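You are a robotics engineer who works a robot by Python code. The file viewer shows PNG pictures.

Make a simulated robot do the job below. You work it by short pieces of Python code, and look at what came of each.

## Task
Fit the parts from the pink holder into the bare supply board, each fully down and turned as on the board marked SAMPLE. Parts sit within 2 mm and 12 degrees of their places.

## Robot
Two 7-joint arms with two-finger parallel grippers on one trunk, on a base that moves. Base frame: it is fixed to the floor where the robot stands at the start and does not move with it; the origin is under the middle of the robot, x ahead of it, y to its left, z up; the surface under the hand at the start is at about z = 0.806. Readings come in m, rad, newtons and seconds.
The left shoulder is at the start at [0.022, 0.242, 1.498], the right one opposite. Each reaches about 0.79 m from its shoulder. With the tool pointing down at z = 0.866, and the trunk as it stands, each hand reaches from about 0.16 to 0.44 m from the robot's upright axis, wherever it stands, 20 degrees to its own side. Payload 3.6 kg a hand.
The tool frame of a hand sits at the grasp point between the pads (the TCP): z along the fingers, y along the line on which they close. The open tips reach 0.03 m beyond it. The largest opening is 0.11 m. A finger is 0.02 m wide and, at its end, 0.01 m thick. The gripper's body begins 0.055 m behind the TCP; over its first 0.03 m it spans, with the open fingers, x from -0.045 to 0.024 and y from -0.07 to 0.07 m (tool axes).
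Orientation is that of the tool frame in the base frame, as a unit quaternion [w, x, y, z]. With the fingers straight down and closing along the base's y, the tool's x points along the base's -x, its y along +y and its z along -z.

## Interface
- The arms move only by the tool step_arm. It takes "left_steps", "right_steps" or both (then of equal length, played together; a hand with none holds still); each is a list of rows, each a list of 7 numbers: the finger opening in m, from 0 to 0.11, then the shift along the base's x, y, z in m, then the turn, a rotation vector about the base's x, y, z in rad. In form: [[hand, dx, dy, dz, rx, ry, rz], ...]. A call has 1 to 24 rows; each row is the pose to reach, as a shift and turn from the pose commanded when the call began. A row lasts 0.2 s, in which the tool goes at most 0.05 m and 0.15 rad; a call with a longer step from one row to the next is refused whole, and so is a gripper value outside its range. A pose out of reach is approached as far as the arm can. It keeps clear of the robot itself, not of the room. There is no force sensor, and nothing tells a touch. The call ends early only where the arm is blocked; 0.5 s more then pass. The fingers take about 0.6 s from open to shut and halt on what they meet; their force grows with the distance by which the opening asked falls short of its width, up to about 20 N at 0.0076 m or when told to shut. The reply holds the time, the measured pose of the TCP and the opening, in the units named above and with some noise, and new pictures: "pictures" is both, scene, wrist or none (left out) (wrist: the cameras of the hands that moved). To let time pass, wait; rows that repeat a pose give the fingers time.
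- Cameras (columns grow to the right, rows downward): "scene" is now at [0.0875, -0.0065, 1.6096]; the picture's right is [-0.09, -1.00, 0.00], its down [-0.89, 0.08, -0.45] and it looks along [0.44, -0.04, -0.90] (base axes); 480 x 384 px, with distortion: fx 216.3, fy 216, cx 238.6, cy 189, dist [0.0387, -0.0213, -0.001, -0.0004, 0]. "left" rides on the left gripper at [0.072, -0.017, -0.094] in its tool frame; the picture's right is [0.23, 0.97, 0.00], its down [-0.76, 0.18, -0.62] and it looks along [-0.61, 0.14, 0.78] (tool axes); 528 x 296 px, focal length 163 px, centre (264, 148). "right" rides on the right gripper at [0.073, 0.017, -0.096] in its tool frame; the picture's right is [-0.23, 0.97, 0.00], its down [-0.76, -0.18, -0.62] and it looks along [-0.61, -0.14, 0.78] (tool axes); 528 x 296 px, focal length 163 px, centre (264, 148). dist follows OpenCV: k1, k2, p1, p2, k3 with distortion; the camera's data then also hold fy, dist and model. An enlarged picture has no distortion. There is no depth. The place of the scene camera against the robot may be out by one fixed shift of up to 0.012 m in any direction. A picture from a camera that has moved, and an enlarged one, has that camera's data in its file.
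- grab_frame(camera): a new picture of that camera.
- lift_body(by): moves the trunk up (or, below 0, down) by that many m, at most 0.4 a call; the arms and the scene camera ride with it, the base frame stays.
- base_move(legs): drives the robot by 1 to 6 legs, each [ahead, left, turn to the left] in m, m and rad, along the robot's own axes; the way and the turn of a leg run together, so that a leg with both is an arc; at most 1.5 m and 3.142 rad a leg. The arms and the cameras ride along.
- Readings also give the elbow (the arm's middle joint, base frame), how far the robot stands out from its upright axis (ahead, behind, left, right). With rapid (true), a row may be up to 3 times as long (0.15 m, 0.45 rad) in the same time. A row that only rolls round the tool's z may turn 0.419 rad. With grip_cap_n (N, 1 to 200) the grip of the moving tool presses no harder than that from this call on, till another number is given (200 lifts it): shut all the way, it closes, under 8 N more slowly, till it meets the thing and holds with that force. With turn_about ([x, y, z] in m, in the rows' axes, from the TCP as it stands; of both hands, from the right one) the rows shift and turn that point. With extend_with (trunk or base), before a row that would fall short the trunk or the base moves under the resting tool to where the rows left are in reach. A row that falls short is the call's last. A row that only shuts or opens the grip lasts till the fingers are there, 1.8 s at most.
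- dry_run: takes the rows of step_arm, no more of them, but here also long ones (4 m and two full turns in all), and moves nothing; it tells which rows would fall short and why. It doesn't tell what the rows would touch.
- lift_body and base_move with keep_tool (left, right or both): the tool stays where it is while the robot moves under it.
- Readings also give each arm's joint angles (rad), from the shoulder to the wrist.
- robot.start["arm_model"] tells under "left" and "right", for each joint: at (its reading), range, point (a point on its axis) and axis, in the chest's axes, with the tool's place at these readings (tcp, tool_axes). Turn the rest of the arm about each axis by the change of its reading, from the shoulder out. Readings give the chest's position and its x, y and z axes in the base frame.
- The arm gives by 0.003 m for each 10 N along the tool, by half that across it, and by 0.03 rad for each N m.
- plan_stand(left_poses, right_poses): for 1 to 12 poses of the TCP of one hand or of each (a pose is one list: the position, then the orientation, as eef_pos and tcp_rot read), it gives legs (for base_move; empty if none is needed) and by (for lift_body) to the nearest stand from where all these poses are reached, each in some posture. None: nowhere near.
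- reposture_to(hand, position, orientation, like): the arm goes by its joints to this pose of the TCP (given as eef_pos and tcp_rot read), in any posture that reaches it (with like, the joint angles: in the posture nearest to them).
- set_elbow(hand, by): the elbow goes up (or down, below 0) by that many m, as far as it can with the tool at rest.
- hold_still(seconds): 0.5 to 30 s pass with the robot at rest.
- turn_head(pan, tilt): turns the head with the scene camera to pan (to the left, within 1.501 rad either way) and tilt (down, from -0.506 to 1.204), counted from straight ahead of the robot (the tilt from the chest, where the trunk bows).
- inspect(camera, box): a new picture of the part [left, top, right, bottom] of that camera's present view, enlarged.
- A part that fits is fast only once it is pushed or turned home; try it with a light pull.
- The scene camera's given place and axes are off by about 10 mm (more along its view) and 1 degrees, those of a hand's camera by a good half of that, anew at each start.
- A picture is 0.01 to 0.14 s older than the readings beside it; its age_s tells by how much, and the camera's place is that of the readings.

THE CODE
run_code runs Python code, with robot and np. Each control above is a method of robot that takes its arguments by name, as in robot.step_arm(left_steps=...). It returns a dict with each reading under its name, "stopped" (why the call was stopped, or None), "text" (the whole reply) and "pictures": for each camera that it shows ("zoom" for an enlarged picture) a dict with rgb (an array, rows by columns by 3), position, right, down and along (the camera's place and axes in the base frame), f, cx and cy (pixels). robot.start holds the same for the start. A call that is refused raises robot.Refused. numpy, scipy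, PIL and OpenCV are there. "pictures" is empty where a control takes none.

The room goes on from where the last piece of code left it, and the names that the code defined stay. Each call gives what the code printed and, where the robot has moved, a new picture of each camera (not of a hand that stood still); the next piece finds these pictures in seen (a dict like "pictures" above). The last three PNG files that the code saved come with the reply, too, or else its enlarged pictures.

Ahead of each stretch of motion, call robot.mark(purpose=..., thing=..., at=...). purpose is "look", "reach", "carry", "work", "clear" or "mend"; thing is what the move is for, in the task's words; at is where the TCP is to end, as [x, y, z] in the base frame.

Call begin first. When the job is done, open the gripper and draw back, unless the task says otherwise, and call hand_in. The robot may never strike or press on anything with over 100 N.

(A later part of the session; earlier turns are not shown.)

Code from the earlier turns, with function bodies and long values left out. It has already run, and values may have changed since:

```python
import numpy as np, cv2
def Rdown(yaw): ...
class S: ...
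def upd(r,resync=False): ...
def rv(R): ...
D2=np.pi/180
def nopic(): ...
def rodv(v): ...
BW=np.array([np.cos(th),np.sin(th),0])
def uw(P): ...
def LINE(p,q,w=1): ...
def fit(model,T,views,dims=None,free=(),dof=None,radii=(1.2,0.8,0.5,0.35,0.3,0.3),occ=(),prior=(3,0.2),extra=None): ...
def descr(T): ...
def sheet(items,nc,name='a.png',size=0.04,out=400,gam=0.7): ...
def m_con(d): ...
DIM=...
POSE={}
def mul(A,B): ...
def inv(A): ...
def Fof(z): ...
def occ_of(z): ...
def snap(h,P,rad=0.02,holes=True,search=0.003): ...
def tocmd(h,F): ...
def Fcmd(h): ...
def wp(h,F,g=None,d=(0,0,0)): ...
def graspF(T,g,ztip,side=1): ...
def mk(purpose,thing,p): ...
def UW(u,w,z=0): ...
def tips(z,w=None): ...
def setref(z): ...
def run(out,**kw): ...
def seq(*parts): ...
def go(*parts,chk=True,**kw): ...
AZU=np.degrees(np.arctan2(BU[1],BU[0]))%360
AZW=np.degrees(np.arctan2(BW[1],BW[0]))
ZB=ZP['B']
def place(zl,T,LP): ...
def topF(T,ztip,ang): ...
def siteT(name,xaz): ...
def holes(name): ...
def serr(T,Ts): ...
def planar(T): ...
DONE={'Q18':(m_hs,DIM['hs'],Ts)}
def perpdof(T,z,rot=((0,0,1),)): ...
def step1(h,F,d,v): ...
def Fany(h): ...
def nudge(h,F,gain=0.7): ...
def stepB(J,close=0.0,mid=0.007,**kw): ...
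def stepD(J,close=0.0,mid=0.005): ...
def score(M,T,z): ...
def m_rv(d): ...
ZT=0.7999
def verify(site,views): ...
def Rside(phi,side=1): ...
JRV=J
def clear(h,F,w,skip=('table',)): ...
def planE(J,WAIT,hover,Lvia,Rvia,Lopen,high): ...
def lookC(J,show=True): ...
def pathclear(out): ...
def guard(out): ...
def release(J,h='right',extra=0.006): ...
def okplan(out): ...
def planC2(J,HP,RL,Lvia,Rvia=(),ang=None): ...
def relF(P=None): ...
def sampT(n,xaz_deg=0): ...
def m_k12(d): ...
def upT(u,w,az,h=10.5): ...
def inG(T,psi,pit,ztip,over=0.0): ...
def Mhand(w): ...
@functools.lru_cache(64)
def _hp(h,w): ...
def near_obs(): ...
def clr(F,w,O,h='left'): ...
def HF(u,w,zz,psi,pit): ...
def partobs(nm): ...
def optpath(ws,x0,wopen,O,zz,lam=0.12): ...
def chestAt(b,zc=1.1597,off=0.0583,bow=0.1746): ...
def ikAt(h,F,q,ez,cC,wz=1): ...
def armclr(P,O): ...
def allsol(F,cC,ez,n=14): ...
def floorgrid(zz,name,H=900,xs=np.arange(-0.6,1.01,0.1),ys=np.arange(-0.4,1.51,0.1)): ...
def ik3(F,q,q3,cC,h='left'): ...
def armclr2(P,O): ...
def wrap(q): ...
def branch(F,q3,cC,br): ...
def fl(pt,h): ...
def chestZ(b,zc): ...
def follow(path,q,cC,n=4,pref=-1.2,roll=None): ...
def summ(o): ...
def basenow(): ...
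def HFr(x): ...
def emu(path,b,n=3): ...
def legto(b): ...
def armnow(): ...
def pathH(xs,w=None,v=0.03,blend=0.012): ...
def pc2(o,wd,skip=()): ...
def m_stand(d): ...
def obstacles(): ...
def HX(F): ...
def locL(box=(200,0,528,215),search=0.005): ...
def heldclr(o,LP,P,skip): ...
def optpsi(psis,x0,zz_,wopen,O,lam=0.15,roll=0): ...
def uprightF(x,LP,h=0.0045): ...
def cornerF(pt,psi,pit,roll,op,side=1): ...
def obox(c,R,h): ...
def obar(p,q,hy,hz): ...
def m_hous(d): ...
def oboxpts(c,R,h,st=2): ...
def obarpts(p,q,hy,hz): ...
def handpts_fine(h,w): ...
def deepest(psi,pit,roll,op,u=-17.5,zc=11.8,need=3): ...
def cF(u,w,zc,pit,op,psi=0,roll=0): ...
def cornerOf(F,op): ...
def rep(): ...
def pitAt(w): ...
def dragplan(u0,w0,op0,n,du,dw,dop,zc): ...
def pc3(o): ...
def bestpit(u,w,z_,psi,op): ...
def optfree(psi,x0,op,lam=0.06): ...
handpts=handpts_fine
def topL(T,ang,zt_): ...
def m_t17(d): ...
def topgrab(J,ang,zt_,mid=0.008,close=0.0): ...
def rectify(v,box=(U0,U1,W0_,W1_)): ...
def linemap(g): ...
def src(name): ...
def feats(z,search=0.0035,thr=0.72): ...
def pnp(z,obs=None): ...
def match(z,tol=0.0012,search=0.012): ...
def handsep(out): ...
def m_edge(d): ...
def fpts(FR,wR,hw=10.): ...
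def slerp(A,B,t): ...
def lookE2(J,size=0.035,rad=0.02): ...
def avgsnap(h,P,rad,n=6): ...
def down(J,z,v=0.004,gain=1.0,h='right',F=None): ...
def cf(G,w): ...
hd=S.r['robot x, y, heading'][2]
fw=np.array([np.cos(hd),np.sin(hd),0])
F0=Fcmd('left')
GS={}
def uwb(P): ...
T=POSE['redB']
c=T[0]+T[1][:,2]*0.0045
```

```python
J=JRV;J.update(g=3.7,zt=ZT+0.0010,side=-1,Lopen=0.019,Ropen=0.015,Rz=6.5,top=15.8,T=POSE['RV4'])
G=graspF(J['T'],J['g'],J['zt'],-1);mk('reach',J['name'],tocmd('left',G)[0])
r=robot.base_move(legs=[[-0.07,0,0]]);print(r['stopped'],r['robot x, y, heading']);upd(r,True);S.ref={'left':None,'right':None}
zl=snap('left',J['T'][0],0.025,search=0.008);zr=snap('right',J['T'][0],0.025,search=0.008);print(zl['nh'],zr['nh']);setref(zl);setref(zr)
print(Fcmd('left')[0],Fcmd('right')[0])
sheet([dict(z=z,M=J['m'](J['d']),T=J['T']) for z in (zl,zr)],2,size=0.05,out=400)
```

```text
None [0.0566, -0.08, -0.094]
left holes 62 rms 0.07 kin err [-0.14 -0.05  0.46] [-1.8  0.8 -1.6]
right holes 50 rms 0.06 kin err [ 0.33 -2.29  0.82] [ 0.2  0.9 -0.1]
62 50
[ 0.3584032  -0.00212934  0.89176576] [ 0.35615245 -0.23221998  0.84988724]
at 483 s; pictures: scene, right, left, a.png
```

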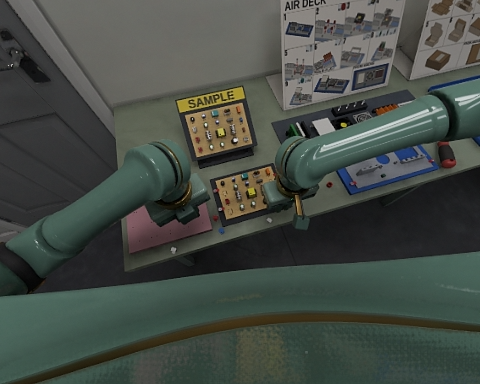

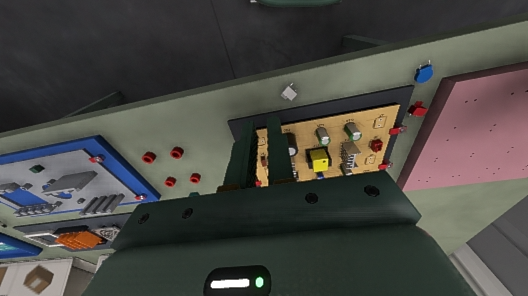

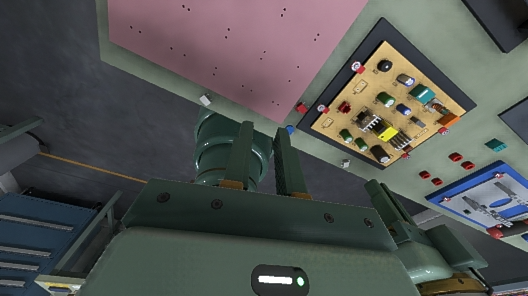

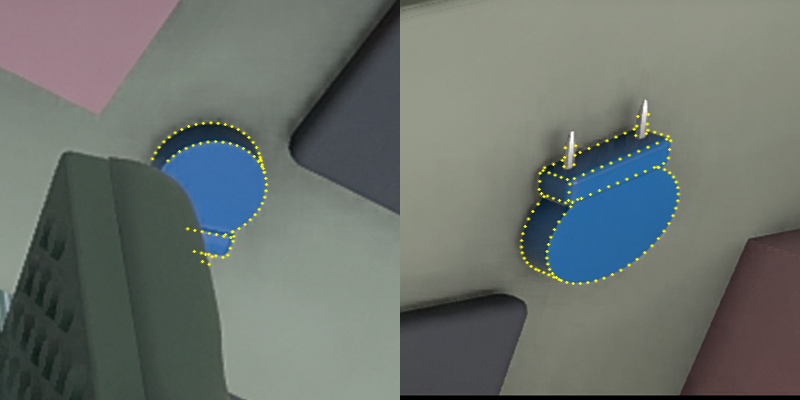

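```python
zrV=zr;S.ignore={'RV4'}
go(dict(L=[wp('left',G,0.019,(0.003,0.015,0.05)),wp('left',G,0.019,(0,0,0.022))]))
z=snap('left',J['T'][0]+J['T'][1][:,2]*0.006,0.022);setref(z);J['zA']=z
T,dd=fit(m_rv,J['T'],[z,zrV],J['d'],free=('W','D','H','t','r','zc'),radii=(0.7,0.5,0.3,0.3));print(descr(T),{k:round(v,2) for k,v in dd.items()},S.fit['inl'],S.fit['n'])
sheet([dict(z=v,M=m_rv(dd),T=T,pts=tips(z)) for v in (z,zrV)],2,size=0.04,out=550)
```

```text
L t 484.7 err [1.5 0.6 0.4] [ 3.  8. -2.] grip 0.0189 q [ 0.5  0.3 -1.2  2.   1.3 -2.3 -0.5]
left holes 42 rms 0.08 kin err [0.47 0.32 0.76] [ 1.  -0.7 -0.2]
base [ 0.3297 -0.0703  0.8031] pins az -158.1 el 1.2 up 90.3 {'W': 10.77, 'D': 4.81, 'H': 3.17, 't': 4.5, 'r': 6.96, 'zc': 8.81, 'L': 4.5} 0.9 [164, 160]
at 485 s; pictures: scene, left, a.png
```

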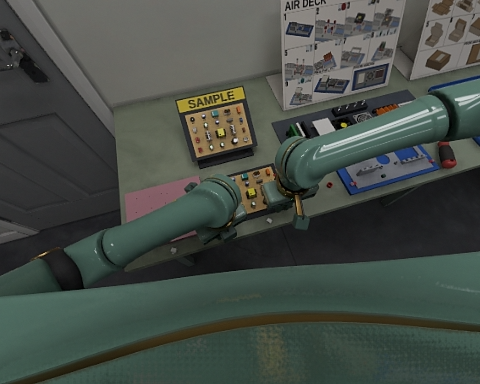

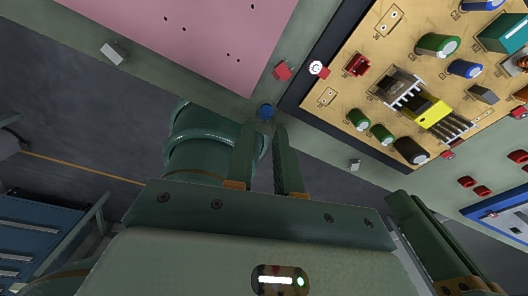

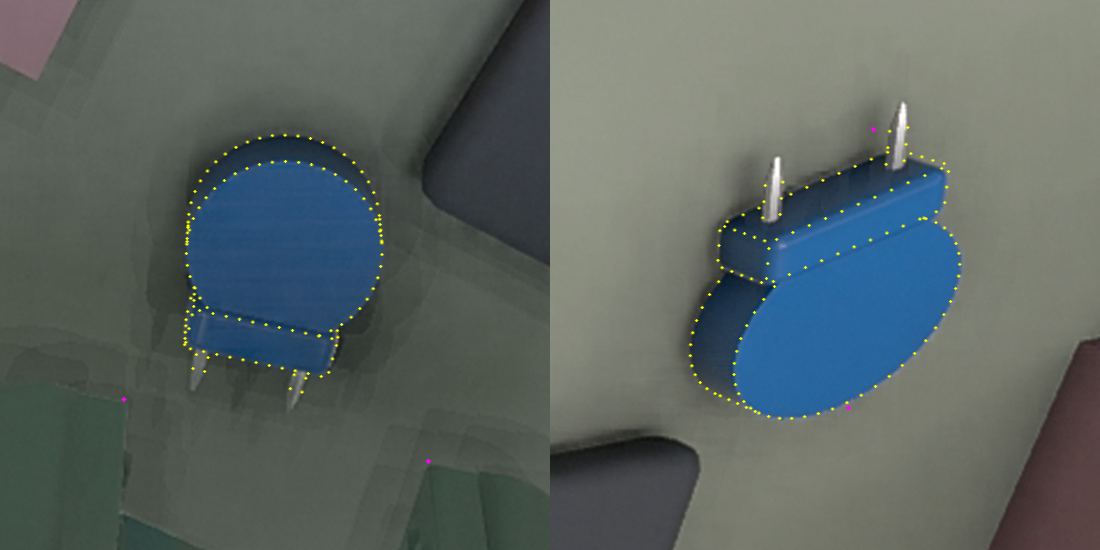

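```python
J['T']=T;J['d']=DIM['rv']=dd;J['zt']=ZT+0.0012
z=stepB(J,mid=0.008)
zr=snap('right',J['TB'][0]+[0,0,0.003],0.022);zr['occ']=[occ_of(z)]
T2,_=fit(m_rv,J['TB'],[z,zr],J['d'],radii=(0.6,0.4,0.3),prior=(1,0.03));print(descr(T2),S.fit['inl'],S.fit['n'],(mul(inv(Fof(z)),T2)[0]*1e3).round(2))
sheet([dict(z=v,M=m_rv(J['d']),T=T2,pts=tips(z)) for v in (z,zr)],2,size=0.04,out=550)
```

```text
mid [0.25 0.05 7.6 ]
L t 486.9 err [-0.2 -2.   1.2] [ 2. -3.  8.] grip 0.0101 q [ 0.4  0.3 -1.2  1.9  1.2 -2.2 -0.6]
left holes 38 rms 0.08 kin err [ 0.43 -1.31  0.01] [ 0.4 -0.9  0.6]
F-G [ 0.59 -0.2   0.76]
base [ 0.3298 -0.0709  0.8032] pins az -158.1 el 1.2 up 90.3 0.92 [133]
LP [ 5.35  0.21 -1.31]
right holes 28 rms 0.06 kin err [ 0.92 -1.97  0.43] [ 1.8  0.4 -0.7]
base [ 0.33   -0.0707  0.8036] pins az -158.0 el 1.7 up 89.9 0.93 [132, 0] [ 5.52  0.15 -1.74]
at 487 s; pictures: scene, left, a.png
```

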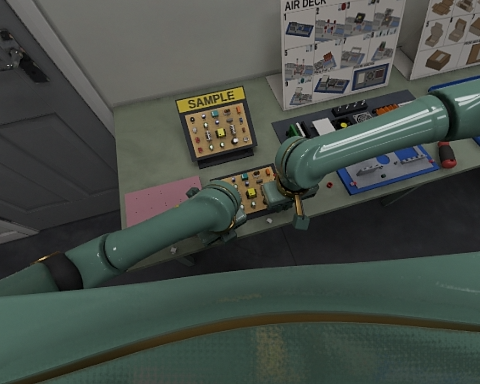

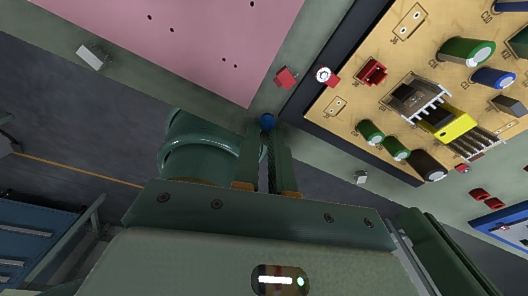

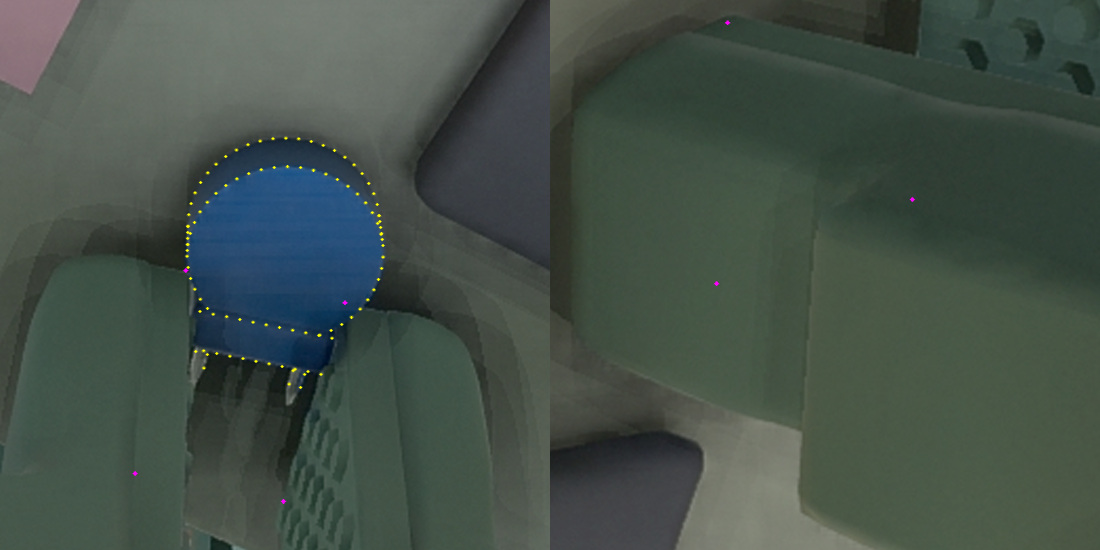

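```python
for k in ('redB','whA'):
    zq=snap('left',POSE[k][0],0.02);Tq,_=fit(m_con,POSE[k],[zq],DIM['con'],dof=planar(POSE[k]),radii=(0.8,0.5,0.3));print(k,descr(Tq),S.fit['inl'],S.fit['n'])
F0=Fcmd('left');RL=Rside(276*D2,-1);FR0=Fcmd('right');S.loose=[]
for ang in (0,180):
    Tp=RL@J['LP'][1];x=Tp@[np.cos(ang*D2),np.sin(ang*D2),0];az=np.degrees(np.arctan2(x[1],x[0]))%360
    if abs(az-186)<20: J['Rang']=ang
HP=np.array((0.43,-0.16,0.965))
Lvia=[wp('left',F0,None,(0,0,0.05)),wp('left',((0.385,-0.09,0.92),slerp(F0[1],RL,0.4)))]
Rvia=[wp('right',FR0,None,(0.01,-0.005,0.06)),wp('right',((0.42,-0.21,1.0),Rdown(186*D2)))]
out,FL,*_=planC2(J,HP,RL,Lvia,Rvia,J['Rang']);print(okplan(out),len(out['left'][0]));print(pathclear(out));print(handsep(out));nopic()
```

```text
left holes 38 rms 0.08 kin err [ 0.43 -1.31  0.01] [ 0.4 -0.9  0.6]
redB base [ 0.3812 -0.0577  0.8044] pins az -14.2 el 0.2 up -90.0 0.79 [166]
left holes 38 rms 0.08 kin err [ 0.43 -1.31  0.01] [ 0.4 -0.9  0.6]
whA base [0.3138 0.06   0.8044] pins az -23.5 el -0.0 up -90.0 0.93 [135]
(True, 'every row is in reach') 21
{('left', 'fingers'): (50.9, 'clip', 0), ('left', 'body'): (64.5, 'C14', 0), ('left', 'camera'): (121.3, 'holder', 0), ('right', 'fingers'): (26.0, 'C20', 0), ('right', 'body'): (97.9, 'C20', 0), ('right', 'camera'): (177.8, 'C20', 0)}
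(23.3, 20)
at 487 s; pictures: scene, a.png
```

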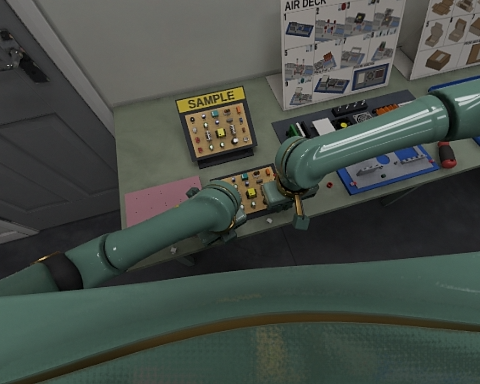

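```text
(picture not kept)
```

```python
mk('carry',J['name']+', upright to the right hand',tocmd('left',FL)[0]);guard(out);run(out);lookC(J,False)
def checkC(J,T=None,size=0.06):
    zl,zr,zs=J['zC'];T=T or J['TC']
    if 'zl2' not in J: J['zl2']=snap('left',T[0]+[0,0,0.02],0.035,False)
    z=J['zl2'];TL=mul(Fof(z),J['LP']);print('L-kin part - T',((TL[0]-T[0])*1e3).round(2))
    z=place(z,(T[0],TL[1]),J['LP']);z['occ']=[occ_of(z)];M=J['m'](J['d'])
    sheet([dict(z=z,M=M,T=(T[0],TL[1]),cen=T[0]+[0,0,0.024],size=size,pts=fpts(Fof(zr),S.r['right_grip_width'])),dict(z=zr,M=M,T=T,size=0.04,pts=tips(zl))],2,out=700,gam=0.55);return z
zl2=checkC(J)
```

```text
L t 492.6 err [ 0.1  0.6 -0.3] [ 1.  0. -5.] grip 0.0101 q [ 0.5  0.6 -1.2  1.8 -0.5  0.4 -2.2]
R t 492.6 err [ 0.1 -0.6  0.1] [ 3.  4. -2.] grip 0.0153 q [ 1.7  0.4 -1.8  1.9  2.  -1.6  1.8]
right holes 53 rms 0.05 kin err [ 0.4  -1.77  1.  ] [ 0.5 -0.7 -0.9]
in L: moved [ 0.06 -0.02  0.02] [1. 0. 4.] 0.94 [132]
in R+S: moved [ 1.28 -0.71  1.28] 0.81 [113, 100] tilt [ -0. -27.] holes 65 [(159, -0.6), (159, -1.3), (157, -1.9), (156, 0.1), (152, 0.7)]
L-kin part - T [-1.28  0.71 -1.28]
at 493 s; pictures: scene, right, left, a.png
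```

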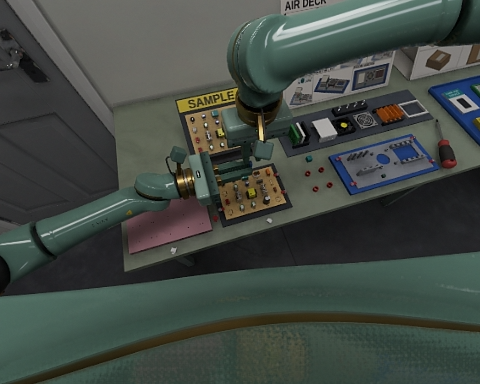

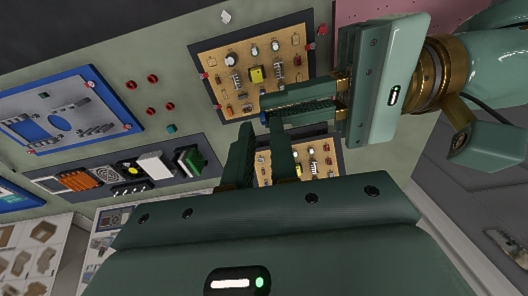

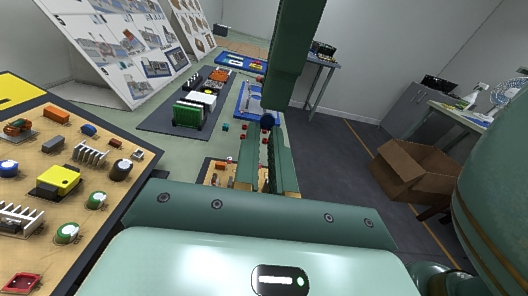

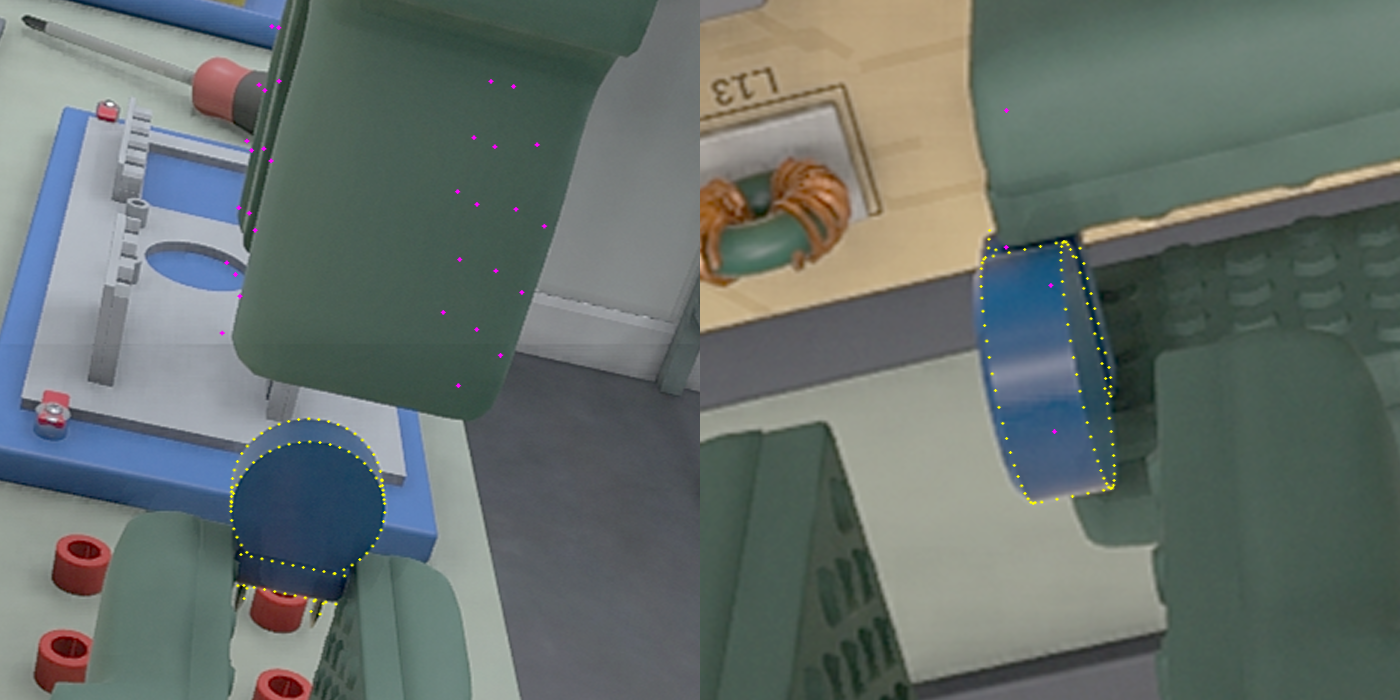

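```python
zl,zr,zs=J['zC'];T=J['TC'];d_=T[0]-zr['position'];d_/=np.linalg.norm(d_)
def fingshift(z,FR,wR,hw=10.):
    "shift (mm, along the right tool's x) that puts the near finger's two outline edges on the picture"
    s=np.sign((z['position']-FR[0])@FR[1][:,1]);sx=np.sign((z['position']-FR[0])@FR[1][:,0])
    M=lambda d:[LINE([sx*hw,s*(wR*500+0.5),-1],[sx*hw,s*(wR*500+0.5),-18],1),LINE([-sx*hw,s*(wR*500+9.0),-7],[-sx*hw,s*(wR*500+9.0),-18],1)]
    best=[]
    for x0 in (-1.5,-0.75,0,0.75,1.5):
        F,_=fit(M,(FR[0]+FR[1][:,0]*x0*1e-3,FR[1]),[dict(z,occ=[])],{},dof=np.eye(6)[:,[0]],radii=(0.5,0.3));best.append((round(score(M(0),F,dict(z,occ=[])),1),round((F[0]-FR[0])@FR[1][:,0]*1e3,2)))
    return sorted(best)[::-1]
print(fingshift(zl2,Fof(zr),S.r['right_grip_width']))
T=(T[0]+d_*1.07e-3/(d_@BW),T[1])
zup=np.array([0,0,1.]);Q=rodv(np.cross(T[1][:,2],zup)*0.8);T=(T[0],Q@T[1])
T,dd=fit(m_rv,T,[zr],dict(J['d'],t=5.2,D=5.2),free=('t',),dof=perpdof(T,zr,()),radii=(0.7,0.5,0.3),prior=(1,0.01));print(dd['t'],S.fit['inl'],(T[0]-J['TC'][0])*1e3,T[1][:2,2])
J['d']=DIM['rv']=dict(dd,D=dd['t']);J['TC']=T
zl2=checkC(J);print(fingshift(zl2,Fof(zr),S.r['right_grip_width']))
```

```text
[(24.9, 0.66), (18.3, -0.01), (16.5, 1.26), (12.1, -0.87), (11.0, -0.9)]
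5.769008742564439 0.82 [ 1.26517425 -0.31518517 -2.08515458] [-0.00004816 -0.00535338]
L-kin part - T [-2.55  1.03  0.8 ]
[(23.8, -0.6), (19.0, -1.56), (16.7, -0.15), (0.4, 0.91), (0.2, 1.57)]
at 493 s; pictures: a.png
```

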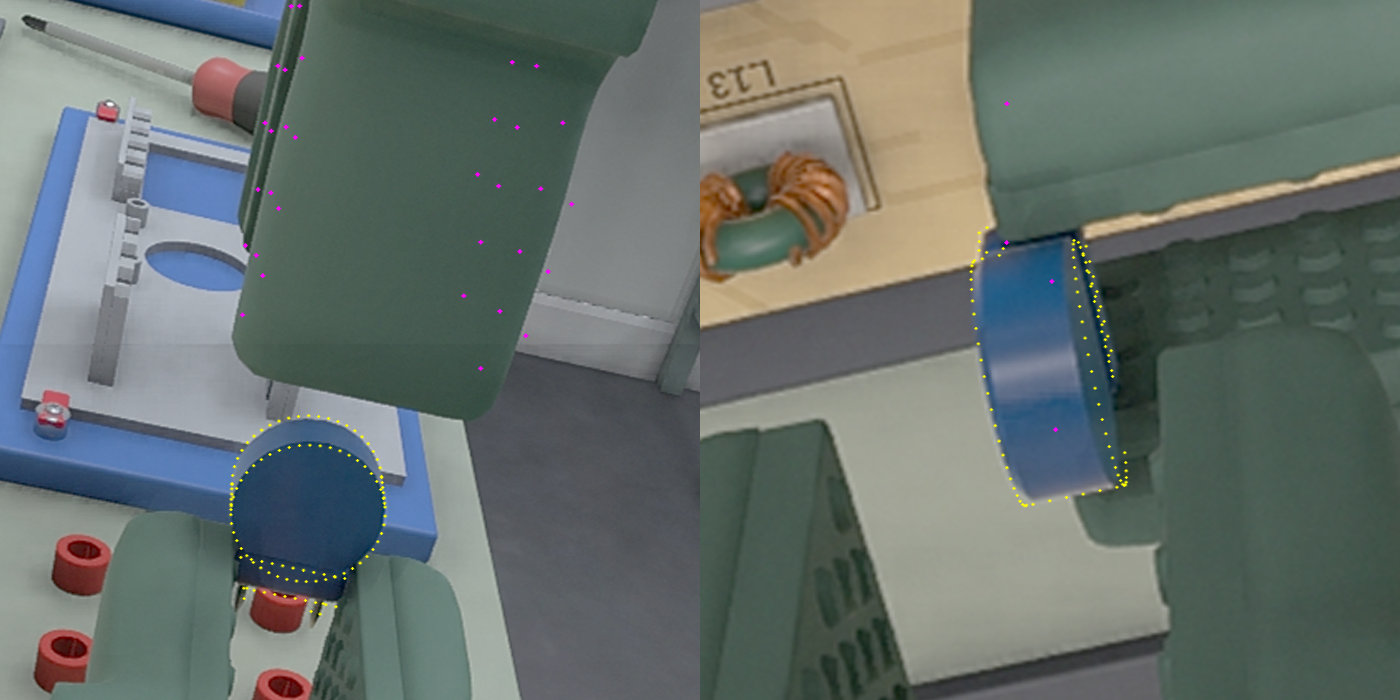

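```python
J['d'].update(t=5.5,D=5.5);T=J['TC'];J['TC']=(T[0]-d_*0.35e-3/(d_@BW),T[1]);zl2=checkC(J);setref(zl2);J['Rz']=7.0
stepD(J,mid=0.006)
def checkD(J,T=None):
    T=T or J['TD'];zr=J['zD']
    if 'zl3' not in J: J['zl3']=snap('left',T[0]+[0,0,0.015],0.03,False)
    z=J['zl3'];TL=mul(Fof(z),J['LP']);z=place(z,(T[0],TL[1]),J['LP']);z['occ']=[occ_of(z)];FR=Fof(zr);wR=S.r['right_grip_width'];M=J['m'](J['d'])
    print(wR,S.r['left_grip_width'],'RP',(mul(inv(FR),T)[0]*1e3).round(2),'from TC',(mul(inv(FR),J['TC'])[0]*1e3).round(2),fingshift(z,FR,wR)[:3])
    sheet([dict(z=zr,M=M,T=T,pts=tips(zr),size=0.035),dict(z=z,M=M,T=(T[0],TL[1]),cen=T[0]+[0,0,0.013],size=0.05,pts=fpts(FR,wR))],2,out=650,gam=0.55)
checkD(J)
```

```text
L-kin part - T [-2.19  1.    0.09]
  mid [-0.44  0.24  6.78]
R t 494.6 err [-0.3  0.6 -0.1] [2. 1. 6.] grip 0.004 q [ 1.7  0.3 -1.8  1.9  1.9 -1.6  1.8]
right holes 51 rms 0.05 kin err [ 0.86 -1.81 -0.64] [0.3 0.5 1.3]
F-G [-0.17  0.11 -0.41]
RP [0.04 0.19 6.74] 0.75 [9]
0.004 0.0101 RP [0.04 0.19 6.74] from TC [-0.16 -0.12  6.59] [(24.8, -0.07), (18.0, -1.07), (18.0, -1.07)]
at 495 s; pictures: scene, right, a.png
```

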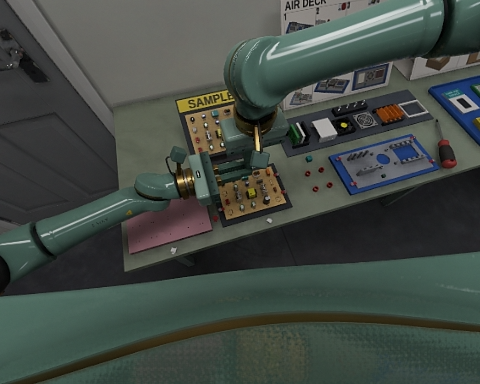

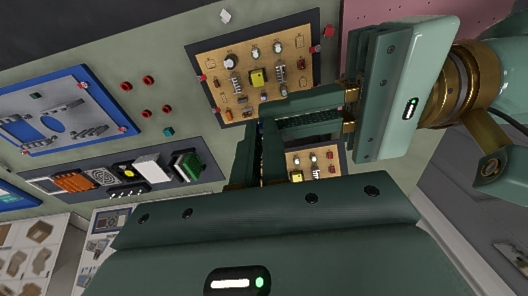

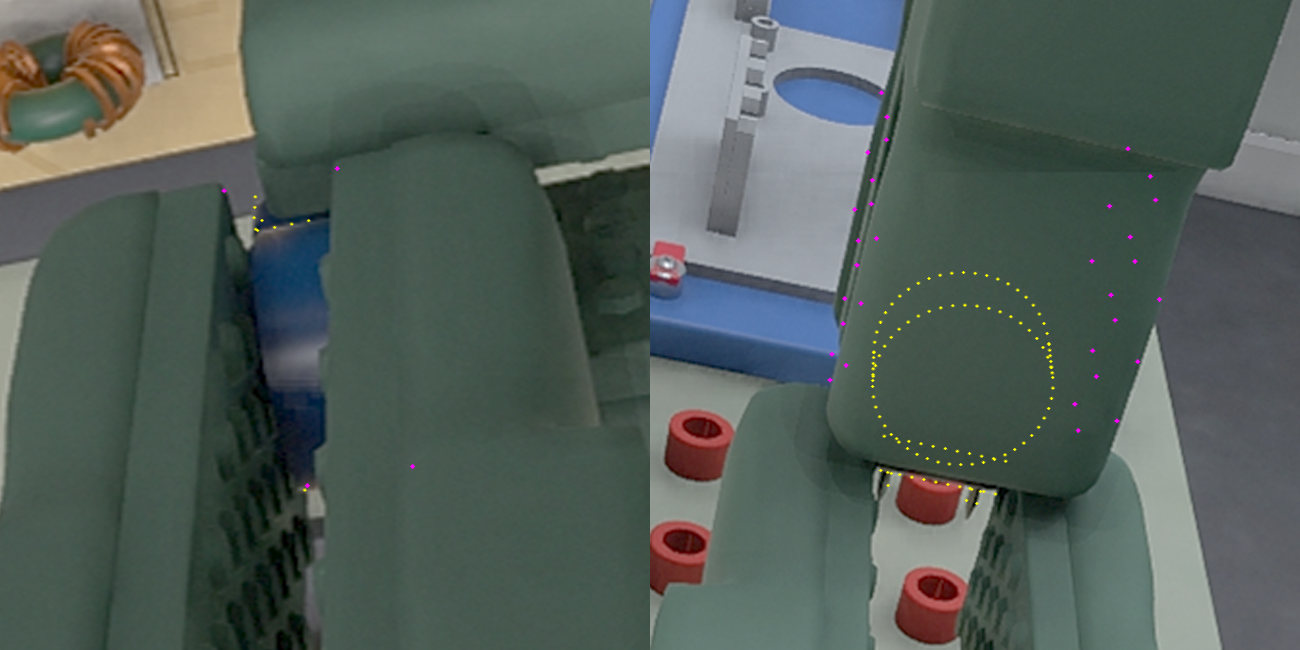

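```python
FR=Fof(J['zD']);r=mul(inv(FR),J['TC']);Rn=inv(topF((np.zeros(3),np.eye(3)),0,J['Rang']))[1];e=rv(r[1]@Rn.T);print('rel rot',e.round(4))
S.RP=J['RP']=(np.array([-0.08,0.0,6.65])*1e-3,rodv([0,e[1],0])@Rn)
J['xaz']=AZW if J['Rang']==180 else AZW+180
Ts=J['Ts']=siteT('RV4',J['xaz']);GR=mul(Ts,inv(S.RP));print('R az',np.degrees(np.arctan2(GR[1][1,0],GR[1][0,0]))%360,clear('right',GR,0.011,('table','board')))
WAIT=((0.385,-0.025,0.875),Rdown(-88*D2));FL=Fcmd('left');back=-FL[1][:,2]
via=[wp('left',(FL[0]+back*0.10,slerp(FL[1],WAIT[1],0.3)))]
out=planE(J,WAIT,0.011,via,(),0.016,0.05);print(okplan(out),len(out['left'][0]),handsep(out),pathclear(out))
o2={h:tuple(a[5:] for a in tr) for h,tr in out.items()};print(handsep(o2))
nopic()
```

```text
rel rot [-0.0005  0.0005  0.0067]
R az 186.37930375600556 {'fingers': [(5.1, 'clip'), (6.5, 'Q19')], 'body': [(65.6, 'T17')], 'camera': [(108.1, 'C20')]}
(True, 'every row is in reach') 19 (3.5, 0) {('left', 'fingers'): (66.0, 'screw', 16), ('left', 'body'): (88.9, 'J8', 0), ('left', 'camera'): (164.9, 'Q18', 16), ('right', 'fingers'): (9.0, 'Q19', 18), ('right', 'body'): (76.6, 'T17', 18), ('right', 'camera'): (119.0, 'C20', 18)}
(74.9, 0)
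at 495 s; pictures: scene, a.png
```

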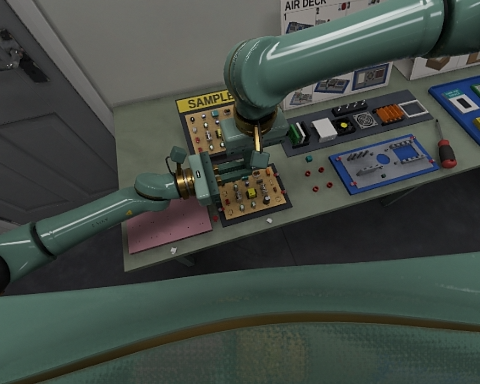

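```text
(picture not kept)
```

```python
S.ignore={'RV4'}
mk('carry','varistor to RV4',tocmd('right',GR)[0]);guard(out);run(out)
zr=snap('right',Ts[0]+[0,0,0.016],0.02);zs=snap('scene',Ts[0]+[0,0,0.016],0.02);setref(zr);T=mul(Fof(zr),S.RP);print(serr(T,Ts))
sheet([dict(z=z,M=J['m'](J['d']),T=T,pts=holes('RV4'),cen=T[0]+[0,0,0.003]) for z in (zr,zs)],2,size=0.035,out=600,gam=0.55)
```

```text
L t 499.1 err [ 0.6  0.8 -0.8] [-4.  3.  0.] grip 0.016 q [ 1.9  0.1 -2.5  2.1  1.5 -0.7 -2.4]
R t 499.1 err [ 0.3 -1.  -0. ] [-7. -5. -5.] grip 0.004 q [ 1.3  0.5 -1.9  1.7  1.6 -1.4  1.5]
right holes 46 rms 0.07 kin err [-0.01 -2.12 -0.21] [ 1.6  2.  -0.8]
site err mm [-0.27  0.35 11.11] rot mrad [-5. -5. -6.]
at 499 s; pictures: scene, right, left, a.png
```

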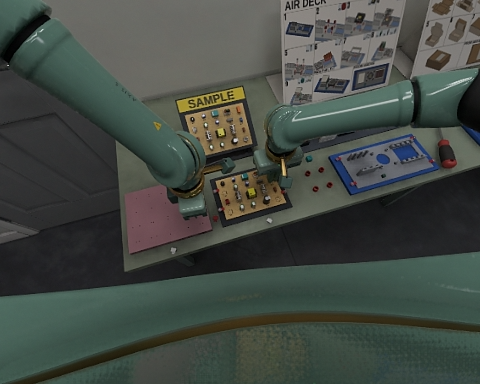

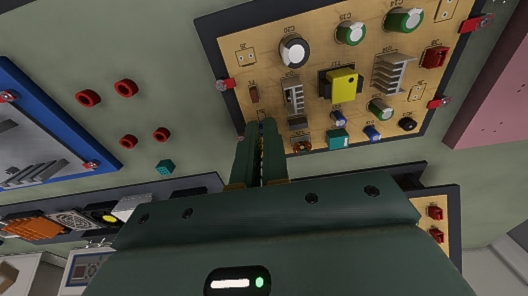

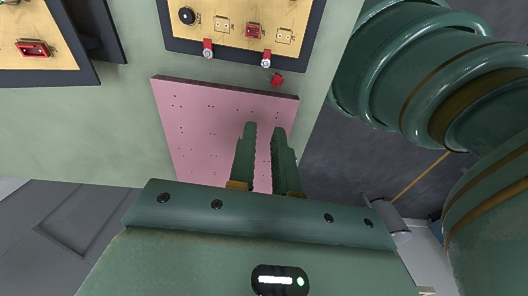

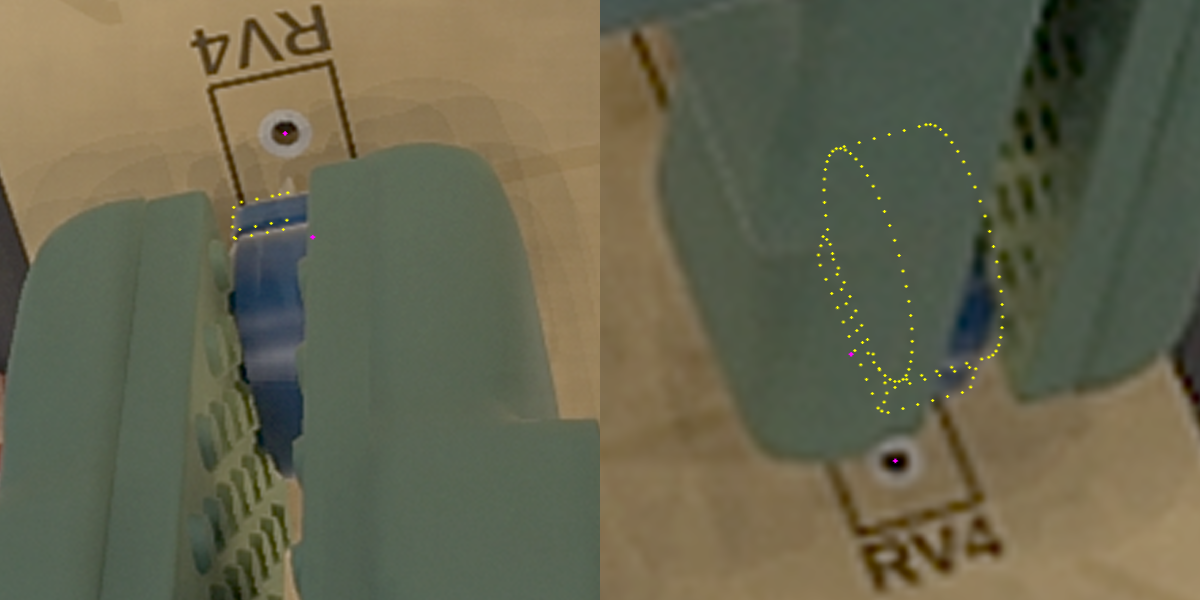

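```python
def insert(J,h='right'):
    GR=mul(J['Ts'],inv(S.RP));mk('work','press '+J['name']+' into '+J['site'],tocmd(h,GR)[0])
    e=down(J,6.3,0.004,0.8,h)
    if np.hypot(*e[:2])>0.5: e=down(J,min(5.2,e[2]-0.8) if e[2]>5.6 else 5.0,0.003,1.0,h,J['Fp'])
    e=down(J,1.3,0.002,0.7,h,J['Fp'])
    if e[2]>2.8: print('NOT IN');return False
    e=down(J,-2.3,0.003,0.3,h,J['Fp']);return abs(e[2])<1.1
ok=insert(J);print(ok)
z=snap('right',Ts[0]+[0,0,0.006],0.02);T=mul(Fof(z),S.RP)
sheet([dict(z=z,M=J['m'](J['d']),T=T,pts=holes('RV4'))],1,size=0.035,out=550,gam=0.55)
```

```text
site err mm [ 0.38 -0.91  6.41] rot mrad [-2.  4.  2.] lag [ 0.57 -0.91  0.11]
    site err mm [0.39 0.11 5.06] rot mrad [ 2. -4.  2.] lag [ 0.92 -0.78 -0.14]
    site err mm [-0.23  0.29  1.34] rot mrad [ 6.  1. -7.] lag [ 0.57 -0.59  0.04]
    site err mm [-0.19  0.34 -0.19] rot mrad [-3.  4.  3.] lag [ 0.54 -0.4   2.11]
True
right holes 38 rms 0.06 kin err [-0.6  -1.17  1.13] [ 1.   0.7 -0.1]
at 502 s; pictures: scene, right, a.png
```

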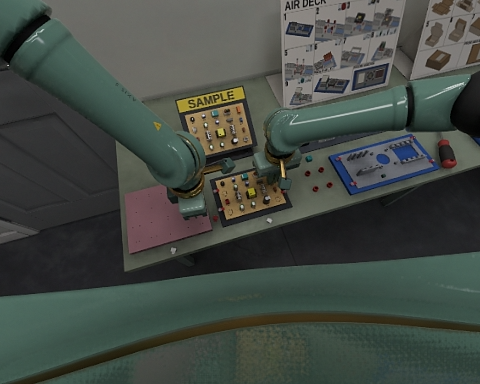

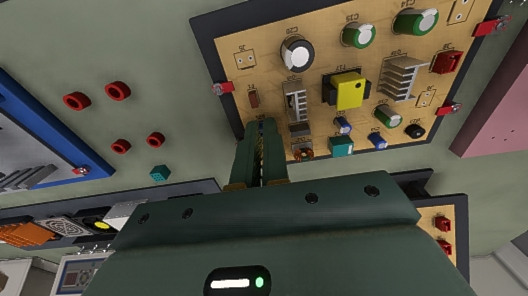

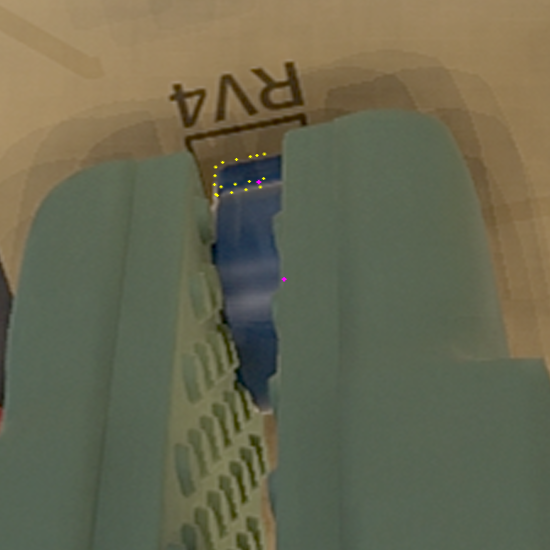

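```python
parts,F=release(J,'right',0.007);go(*parts)
vs=[snap(c,Ts[0]+[0,0,0.008],0.018) for c in ('right','scene')];setref(vs[0])
for v in vs: v['occ']=[occ_of(vs[0])]
Tv,vs=verify('RV4',vs)
sheet([dict(z=z,M=J['m'](J['d']),T=Tv) for z in vs],2,size=0.035,out=450,gam=0.6)
def endgrip(T,yaw=12,off=-2,zt_=5.6):
    a=np.degrees(np.arctan2(-T[1][1,2],-T[1][0,2]));c=T[0]+T[1][:,2]*0.0045;R=Rdown((a-90+yaw)*D2);return (np.r_[c[:2],ZT+zt_*1e-3]+R[:,0]*off*1e-3,R)
G=endgrip(POSE['redB']);F0=Fcmd('left');FR0=Fcmd('right');S.ignore={'RV4'}
RW=((0.45,-0.27,0.92),Rdown(276*D2))
out=seq(dict(L=[wp('left',G,0.016,(0,0.003,0.04)),wp('left',G,0.016,(0,0,0.024))],R=[wp('right',FR0,None,(0,0,0.02)),wp('right',RW,0.022)]))
print(okplan(out),handsep(out),pathclear(out),clear('left',G,0.016,('table','fixture')))
print(okplan(seq(dict(R=[wp('right',RW)]),dict(L=[wp('left',G,0.016,(0,0,0.024)),wp('left',G)]))))
```

```text
R t 503.2 err [ 0.2  0.5 -1.4] [2. 0. 0.] grip 0.0113 q [ 1.4  0.5 -1.9  1.7  1.6 -1.4  1.5]
right holes 52 rms 0.07 kin err [ 0.12 -2.25  1.13] [ 1.   0.8 -0.1]
RV4 site err mm [ 0.2   0.15 -1.37] rot mrad [-0.  0.  1.] 0.77 [87, 56]
(True, 'every row is in reach') (60.0, 5) {('left', 'fingers'): (11.6, 'screw', 14), ('left', 'body'): (87.4, 'Q18', 14), ('left', 'camera'): (118.4, 'T17', 14), ('right', 'fingers'): (22.9, 'Q19', 0), ('right', 'body'): (104.3, 'T17', 0), ('right', 'camera'): (146.9, 'C20', 0)} {'fingers': [(1.8, 'holder'), (2.2, 'clip')], 'body': [(64.0, 'J8')], 'camera': [(94.6, 'Q18')]}
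(True, 'every row is in reach')
at 503 s; pictures: scene, right, a.png
```

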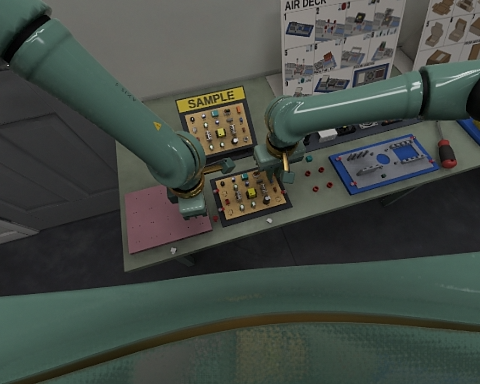

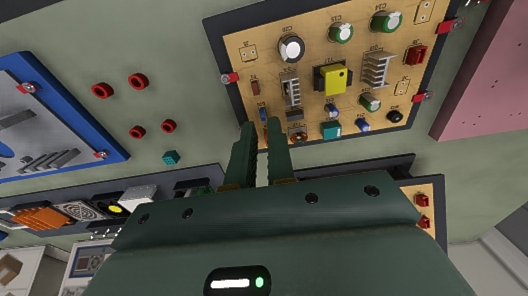

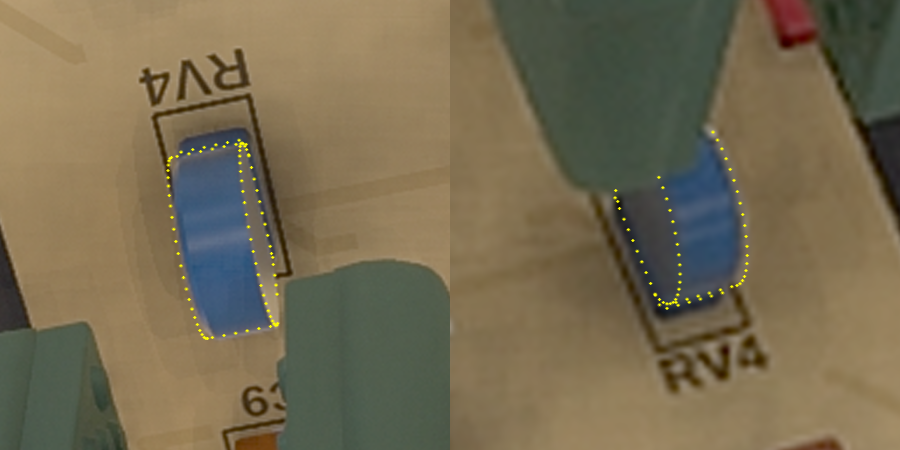

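```python
J=JB=dict(name='red socket',m=m_con,d=DIM['con'],T=POSE['redB'],top=14,side=1,site='J7',xaz=AZU-90,size=0.04,Lopen=0.02,Ropen=0.022)
mk('reach',J['name'],tocmd('left',G)[0]);guard(out);run(out)
zl=snap('left',J['T'][0],0.03);zr=snap('right',J['T'][0],0.03);setref(zl);setref(zr)
T,_=fit(m_con,J['T'],[zl],J['d'],dof=planar(J['T']),radii=(0.7,0.5,0.3));print(descr(T),S.fit['inl'],S.fit['n']);J['T']=T
v2=snap('right',DONE['RV4'][2][0]+[0,0,0.008],0.018);Tv,vv=verify('RV4',[vs[0],v2])
G=endgrip(T);fp=[G[0]+G[1]@np.array([x,s*y,0])*1e-3 for x in (-10,10) for s in (-1,1) for y in (8,19)]
ed=[UW(-60.4,w,2.4) for w in np.arange(-30,31,4)]+[UW(-25+4.5*np.cos(a),14+4.5*np.sin(a),5) for a in np.arange(0,6.3,0.5)]+[UW(-31,w,3) for w in (10,14,18)]
sheet([dict(z=zl,M=m_con(J['d']),T=T,pts=fp+ed,cen=T[0],size=0.06),dict(z=v2,M=m_rv(DIM['rv']),T=Tv,size=0.04)],2,out=700,gam=0.6)
```

```text
L t 506.7 err [-1.3  0.1 -0.3] [3. 3. 4.] grip 0.016 q [ 1.6  0.2 -2.3  1.9  1.5 -1.1 -2.5]
R t 506.7 err [-0.2  0.5 -0.3] [ 1. -3.  1.] grip 0.021 q [ 1.5  0.7 -1.8  1.9  1.8 -1.6  0. ]
left holes 32 rms 0.06 kin err [ 1.62 -0.33 -0.88] [-1.  -0.3 -1. ]
right holes 35 rms 0.03 kin err [ 1.17 -1.33  0.19] [-1.7  1.5 -1.2]
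base [ 0.3812 -0.0577  0.8044] pins az -14.4 el 0.2 up -90.0 0.89 [178]
right holes 35 rms 0.03 kin err [ 1.17 -1.33  0.19] [-1.7  1.5 -1.2]
RV4 site err mm [-0.41  0.21  0.05] rot mrad [-3. -1.  1.] 0.85 [109, 122]
at 507 s; pictures: scene, right, left, a.png
```

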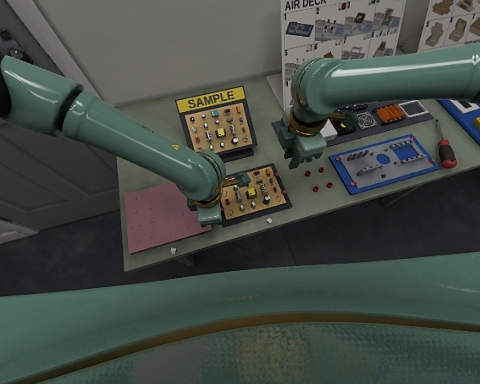

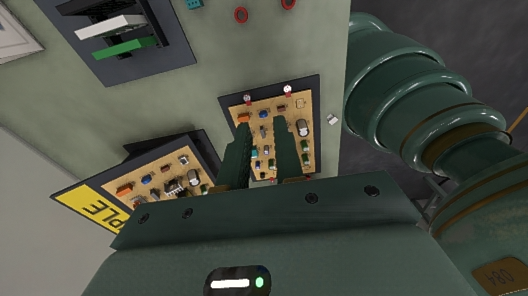

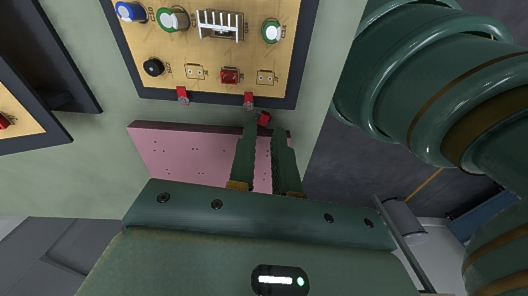

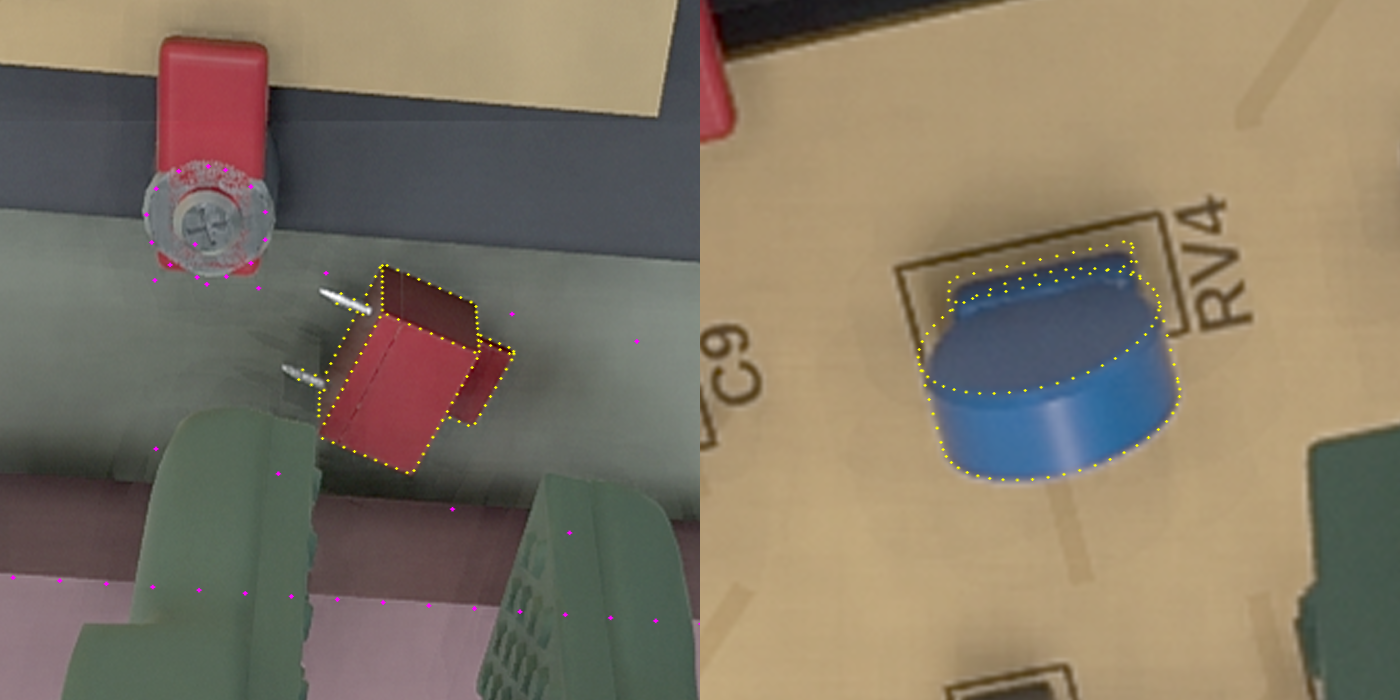

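```python
G=endgrip(J['T'],12,-1.6);S.ignore={'redB'}
step1('left',G,(0,0,0.014),0.012);F=Fany('left');print('mid',((F[0]-G[0])*1e3).round(2));nudge('left',F)
step1('left',G,(0,0,0.005),0.006);F=Fany('left');print('mid',((F[0]-G[0])*1e3).round(2));nudge('left',F)
go(dict(L=[wp('left',G)],v=0.004),('grip',{'left':0.0},1),chk=False)
z=snap('left',J['T'][0],0.02);setref(z);F=Fof(z);print('F-G',((F[0]-G[0])*1e3).round(2))
c=J['T'][0]+J['T'][1][:,2]*0.0045;best=[]
for a in (0,6,12):
    Q=rodv([0,0,a*D2]);Ta=(c+Q@(J['T'][0]-c),Q@J['T'][1]);Ta,_=fit(m_con,Ta,[z],J['d'],dof=planar(Ta),radii=(0.9,0.5,0.3));best.append((score(m_con(J['d']),Ta,z),Ta,S.fit['inl']))
_,T,inl=max(best,key=lambda b:b[0]);print(descr(T),inl,[round(b[0]) for b in best]);J['LP']=mul(inv(F),T);J['TB']=T
sheet([dict(z=z,M=m_con(J['d']),T=T,pts=tips(z))],1,size=0.045,out=600,gam=0.55)
```

```text
mid [ 0.42 -0.03 13.6 ]
mid [ 0.18 -0.07  4.91]
L t 509.4 err [-0.2 -0.   0.5] [ 1. -4. -8.] grip 0.0084 q [ 1.5  0.2 -2.3  1.9  1.4 -1.1 -2.5]
left holes 25 rms 0.08 kin err [ 1.11 -0.94  1.1 ] [ 1.1  1.2 -1.4]
F-G [-0.25 -0.24  0.6 ]
base [ 0.381  -0.0567  0.8044] pins az -2.0 el 0.2 up -90.0 0.98 [45, 45, 45]
at 509 s; pictures: scene, left, a.png
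```

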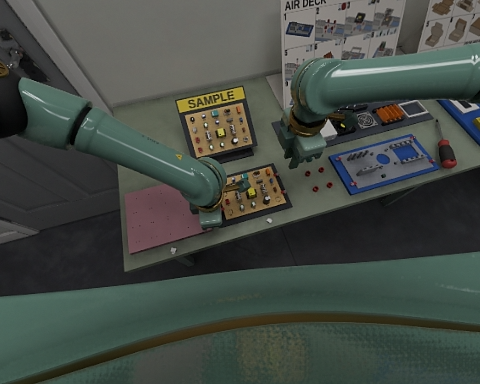

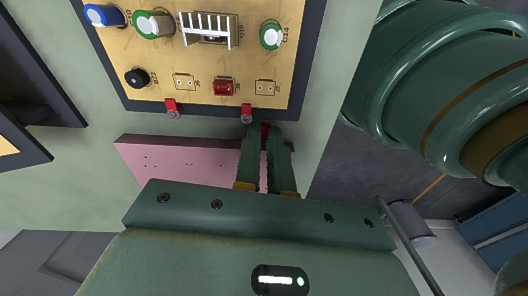

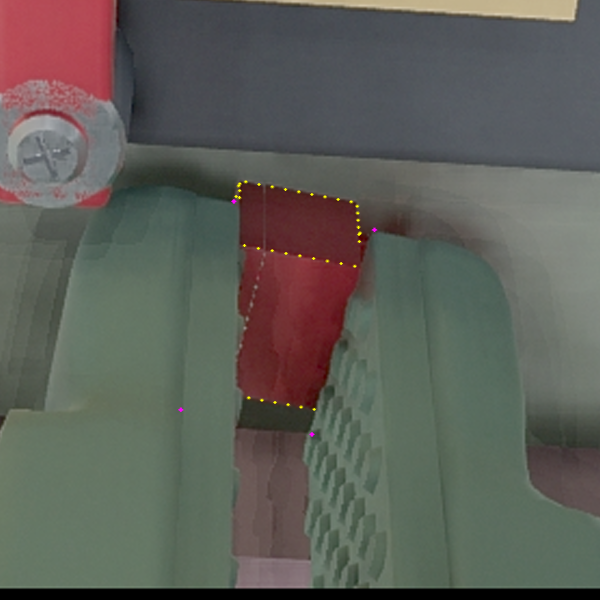

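```python
ZH=ZB+0.0024
Q=rodv([0,0,62*D2]);p=UW(-100,10,0);Tn=(np.array([p[0],p[1],ZH+0.00445]),Q@J['TB'][1]);print(descr(Tn))
F1=mul(Tn,inv(J['LP']));F0=Fcmd('left');top=F1[0][2]+0.012
out=seq(dict(L=[wp('left',F0,None,(0,0,top-F0[0][2]-0.003))],v=0.02),dict(L=[wp('left',F1,None,(0,0,0.014)),wp('left',F1,None,(0,0,0.005))],blend=0.006,v=0.03))
G2=graspF(Tn,4.5,ZH+0.0013,1)
print(okplan(out),pathclear(out),clear('left',G2,0.02,('table','holder')),np.degrees(np.arctan2(G2[1][1,0],G2[1][0,0])),np.degrees(np.arctan2(F1[1][1,0],F1[1][0,0])))
mk('carry',J['name']+' out of the gap onto the holder',tocmd('left',F1)[0]);run(out)
F=Fany('left');print('mid',((F[0]-F1[0])*1e3).round(2));nudge('left',F)
z=snap('left',Tn[0],0.02);T=mul(Fof(z),J['LP'])
sheet([dict(z=z,M=m_con(J['d']),T=T,pts=tips(z))],1,size=0.045,out=500,gam=0.55)
```

```text
base [0.3824 0.0005 0.8204] pins az 60.0 el 0.2 up -90.0
(True, 'every row is in reach') {('left', 'fingers'): (2.8, 'clip', 0), ('left', 'body'): (76.9, 'J8', 0), ('left', 'camera'): (107.8, 'Q18', 0)} {'fingers': [(52.3, 'fixture'), (52.9, 'clip')], 'body': [(86.3, 'holder')], 'camera': [(127.8, 'holder')]} 59.99729870206284 -30.890946875264493
L t 513.4 err [ 1.1  1.6 -0.6] [-6.  5.  6.] grip 0.0084 q [ 1.5  0.4 -2.2  2.   1.4 -1.2 -1.5]
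mid [0.1  0.77 5.17]
left holes 47 rms 0.09 kin err [ 1.82 -0.24  0.81] [-0.2 -0.2  0.8]
at 513 s; pictures: scene, left, a.png
```

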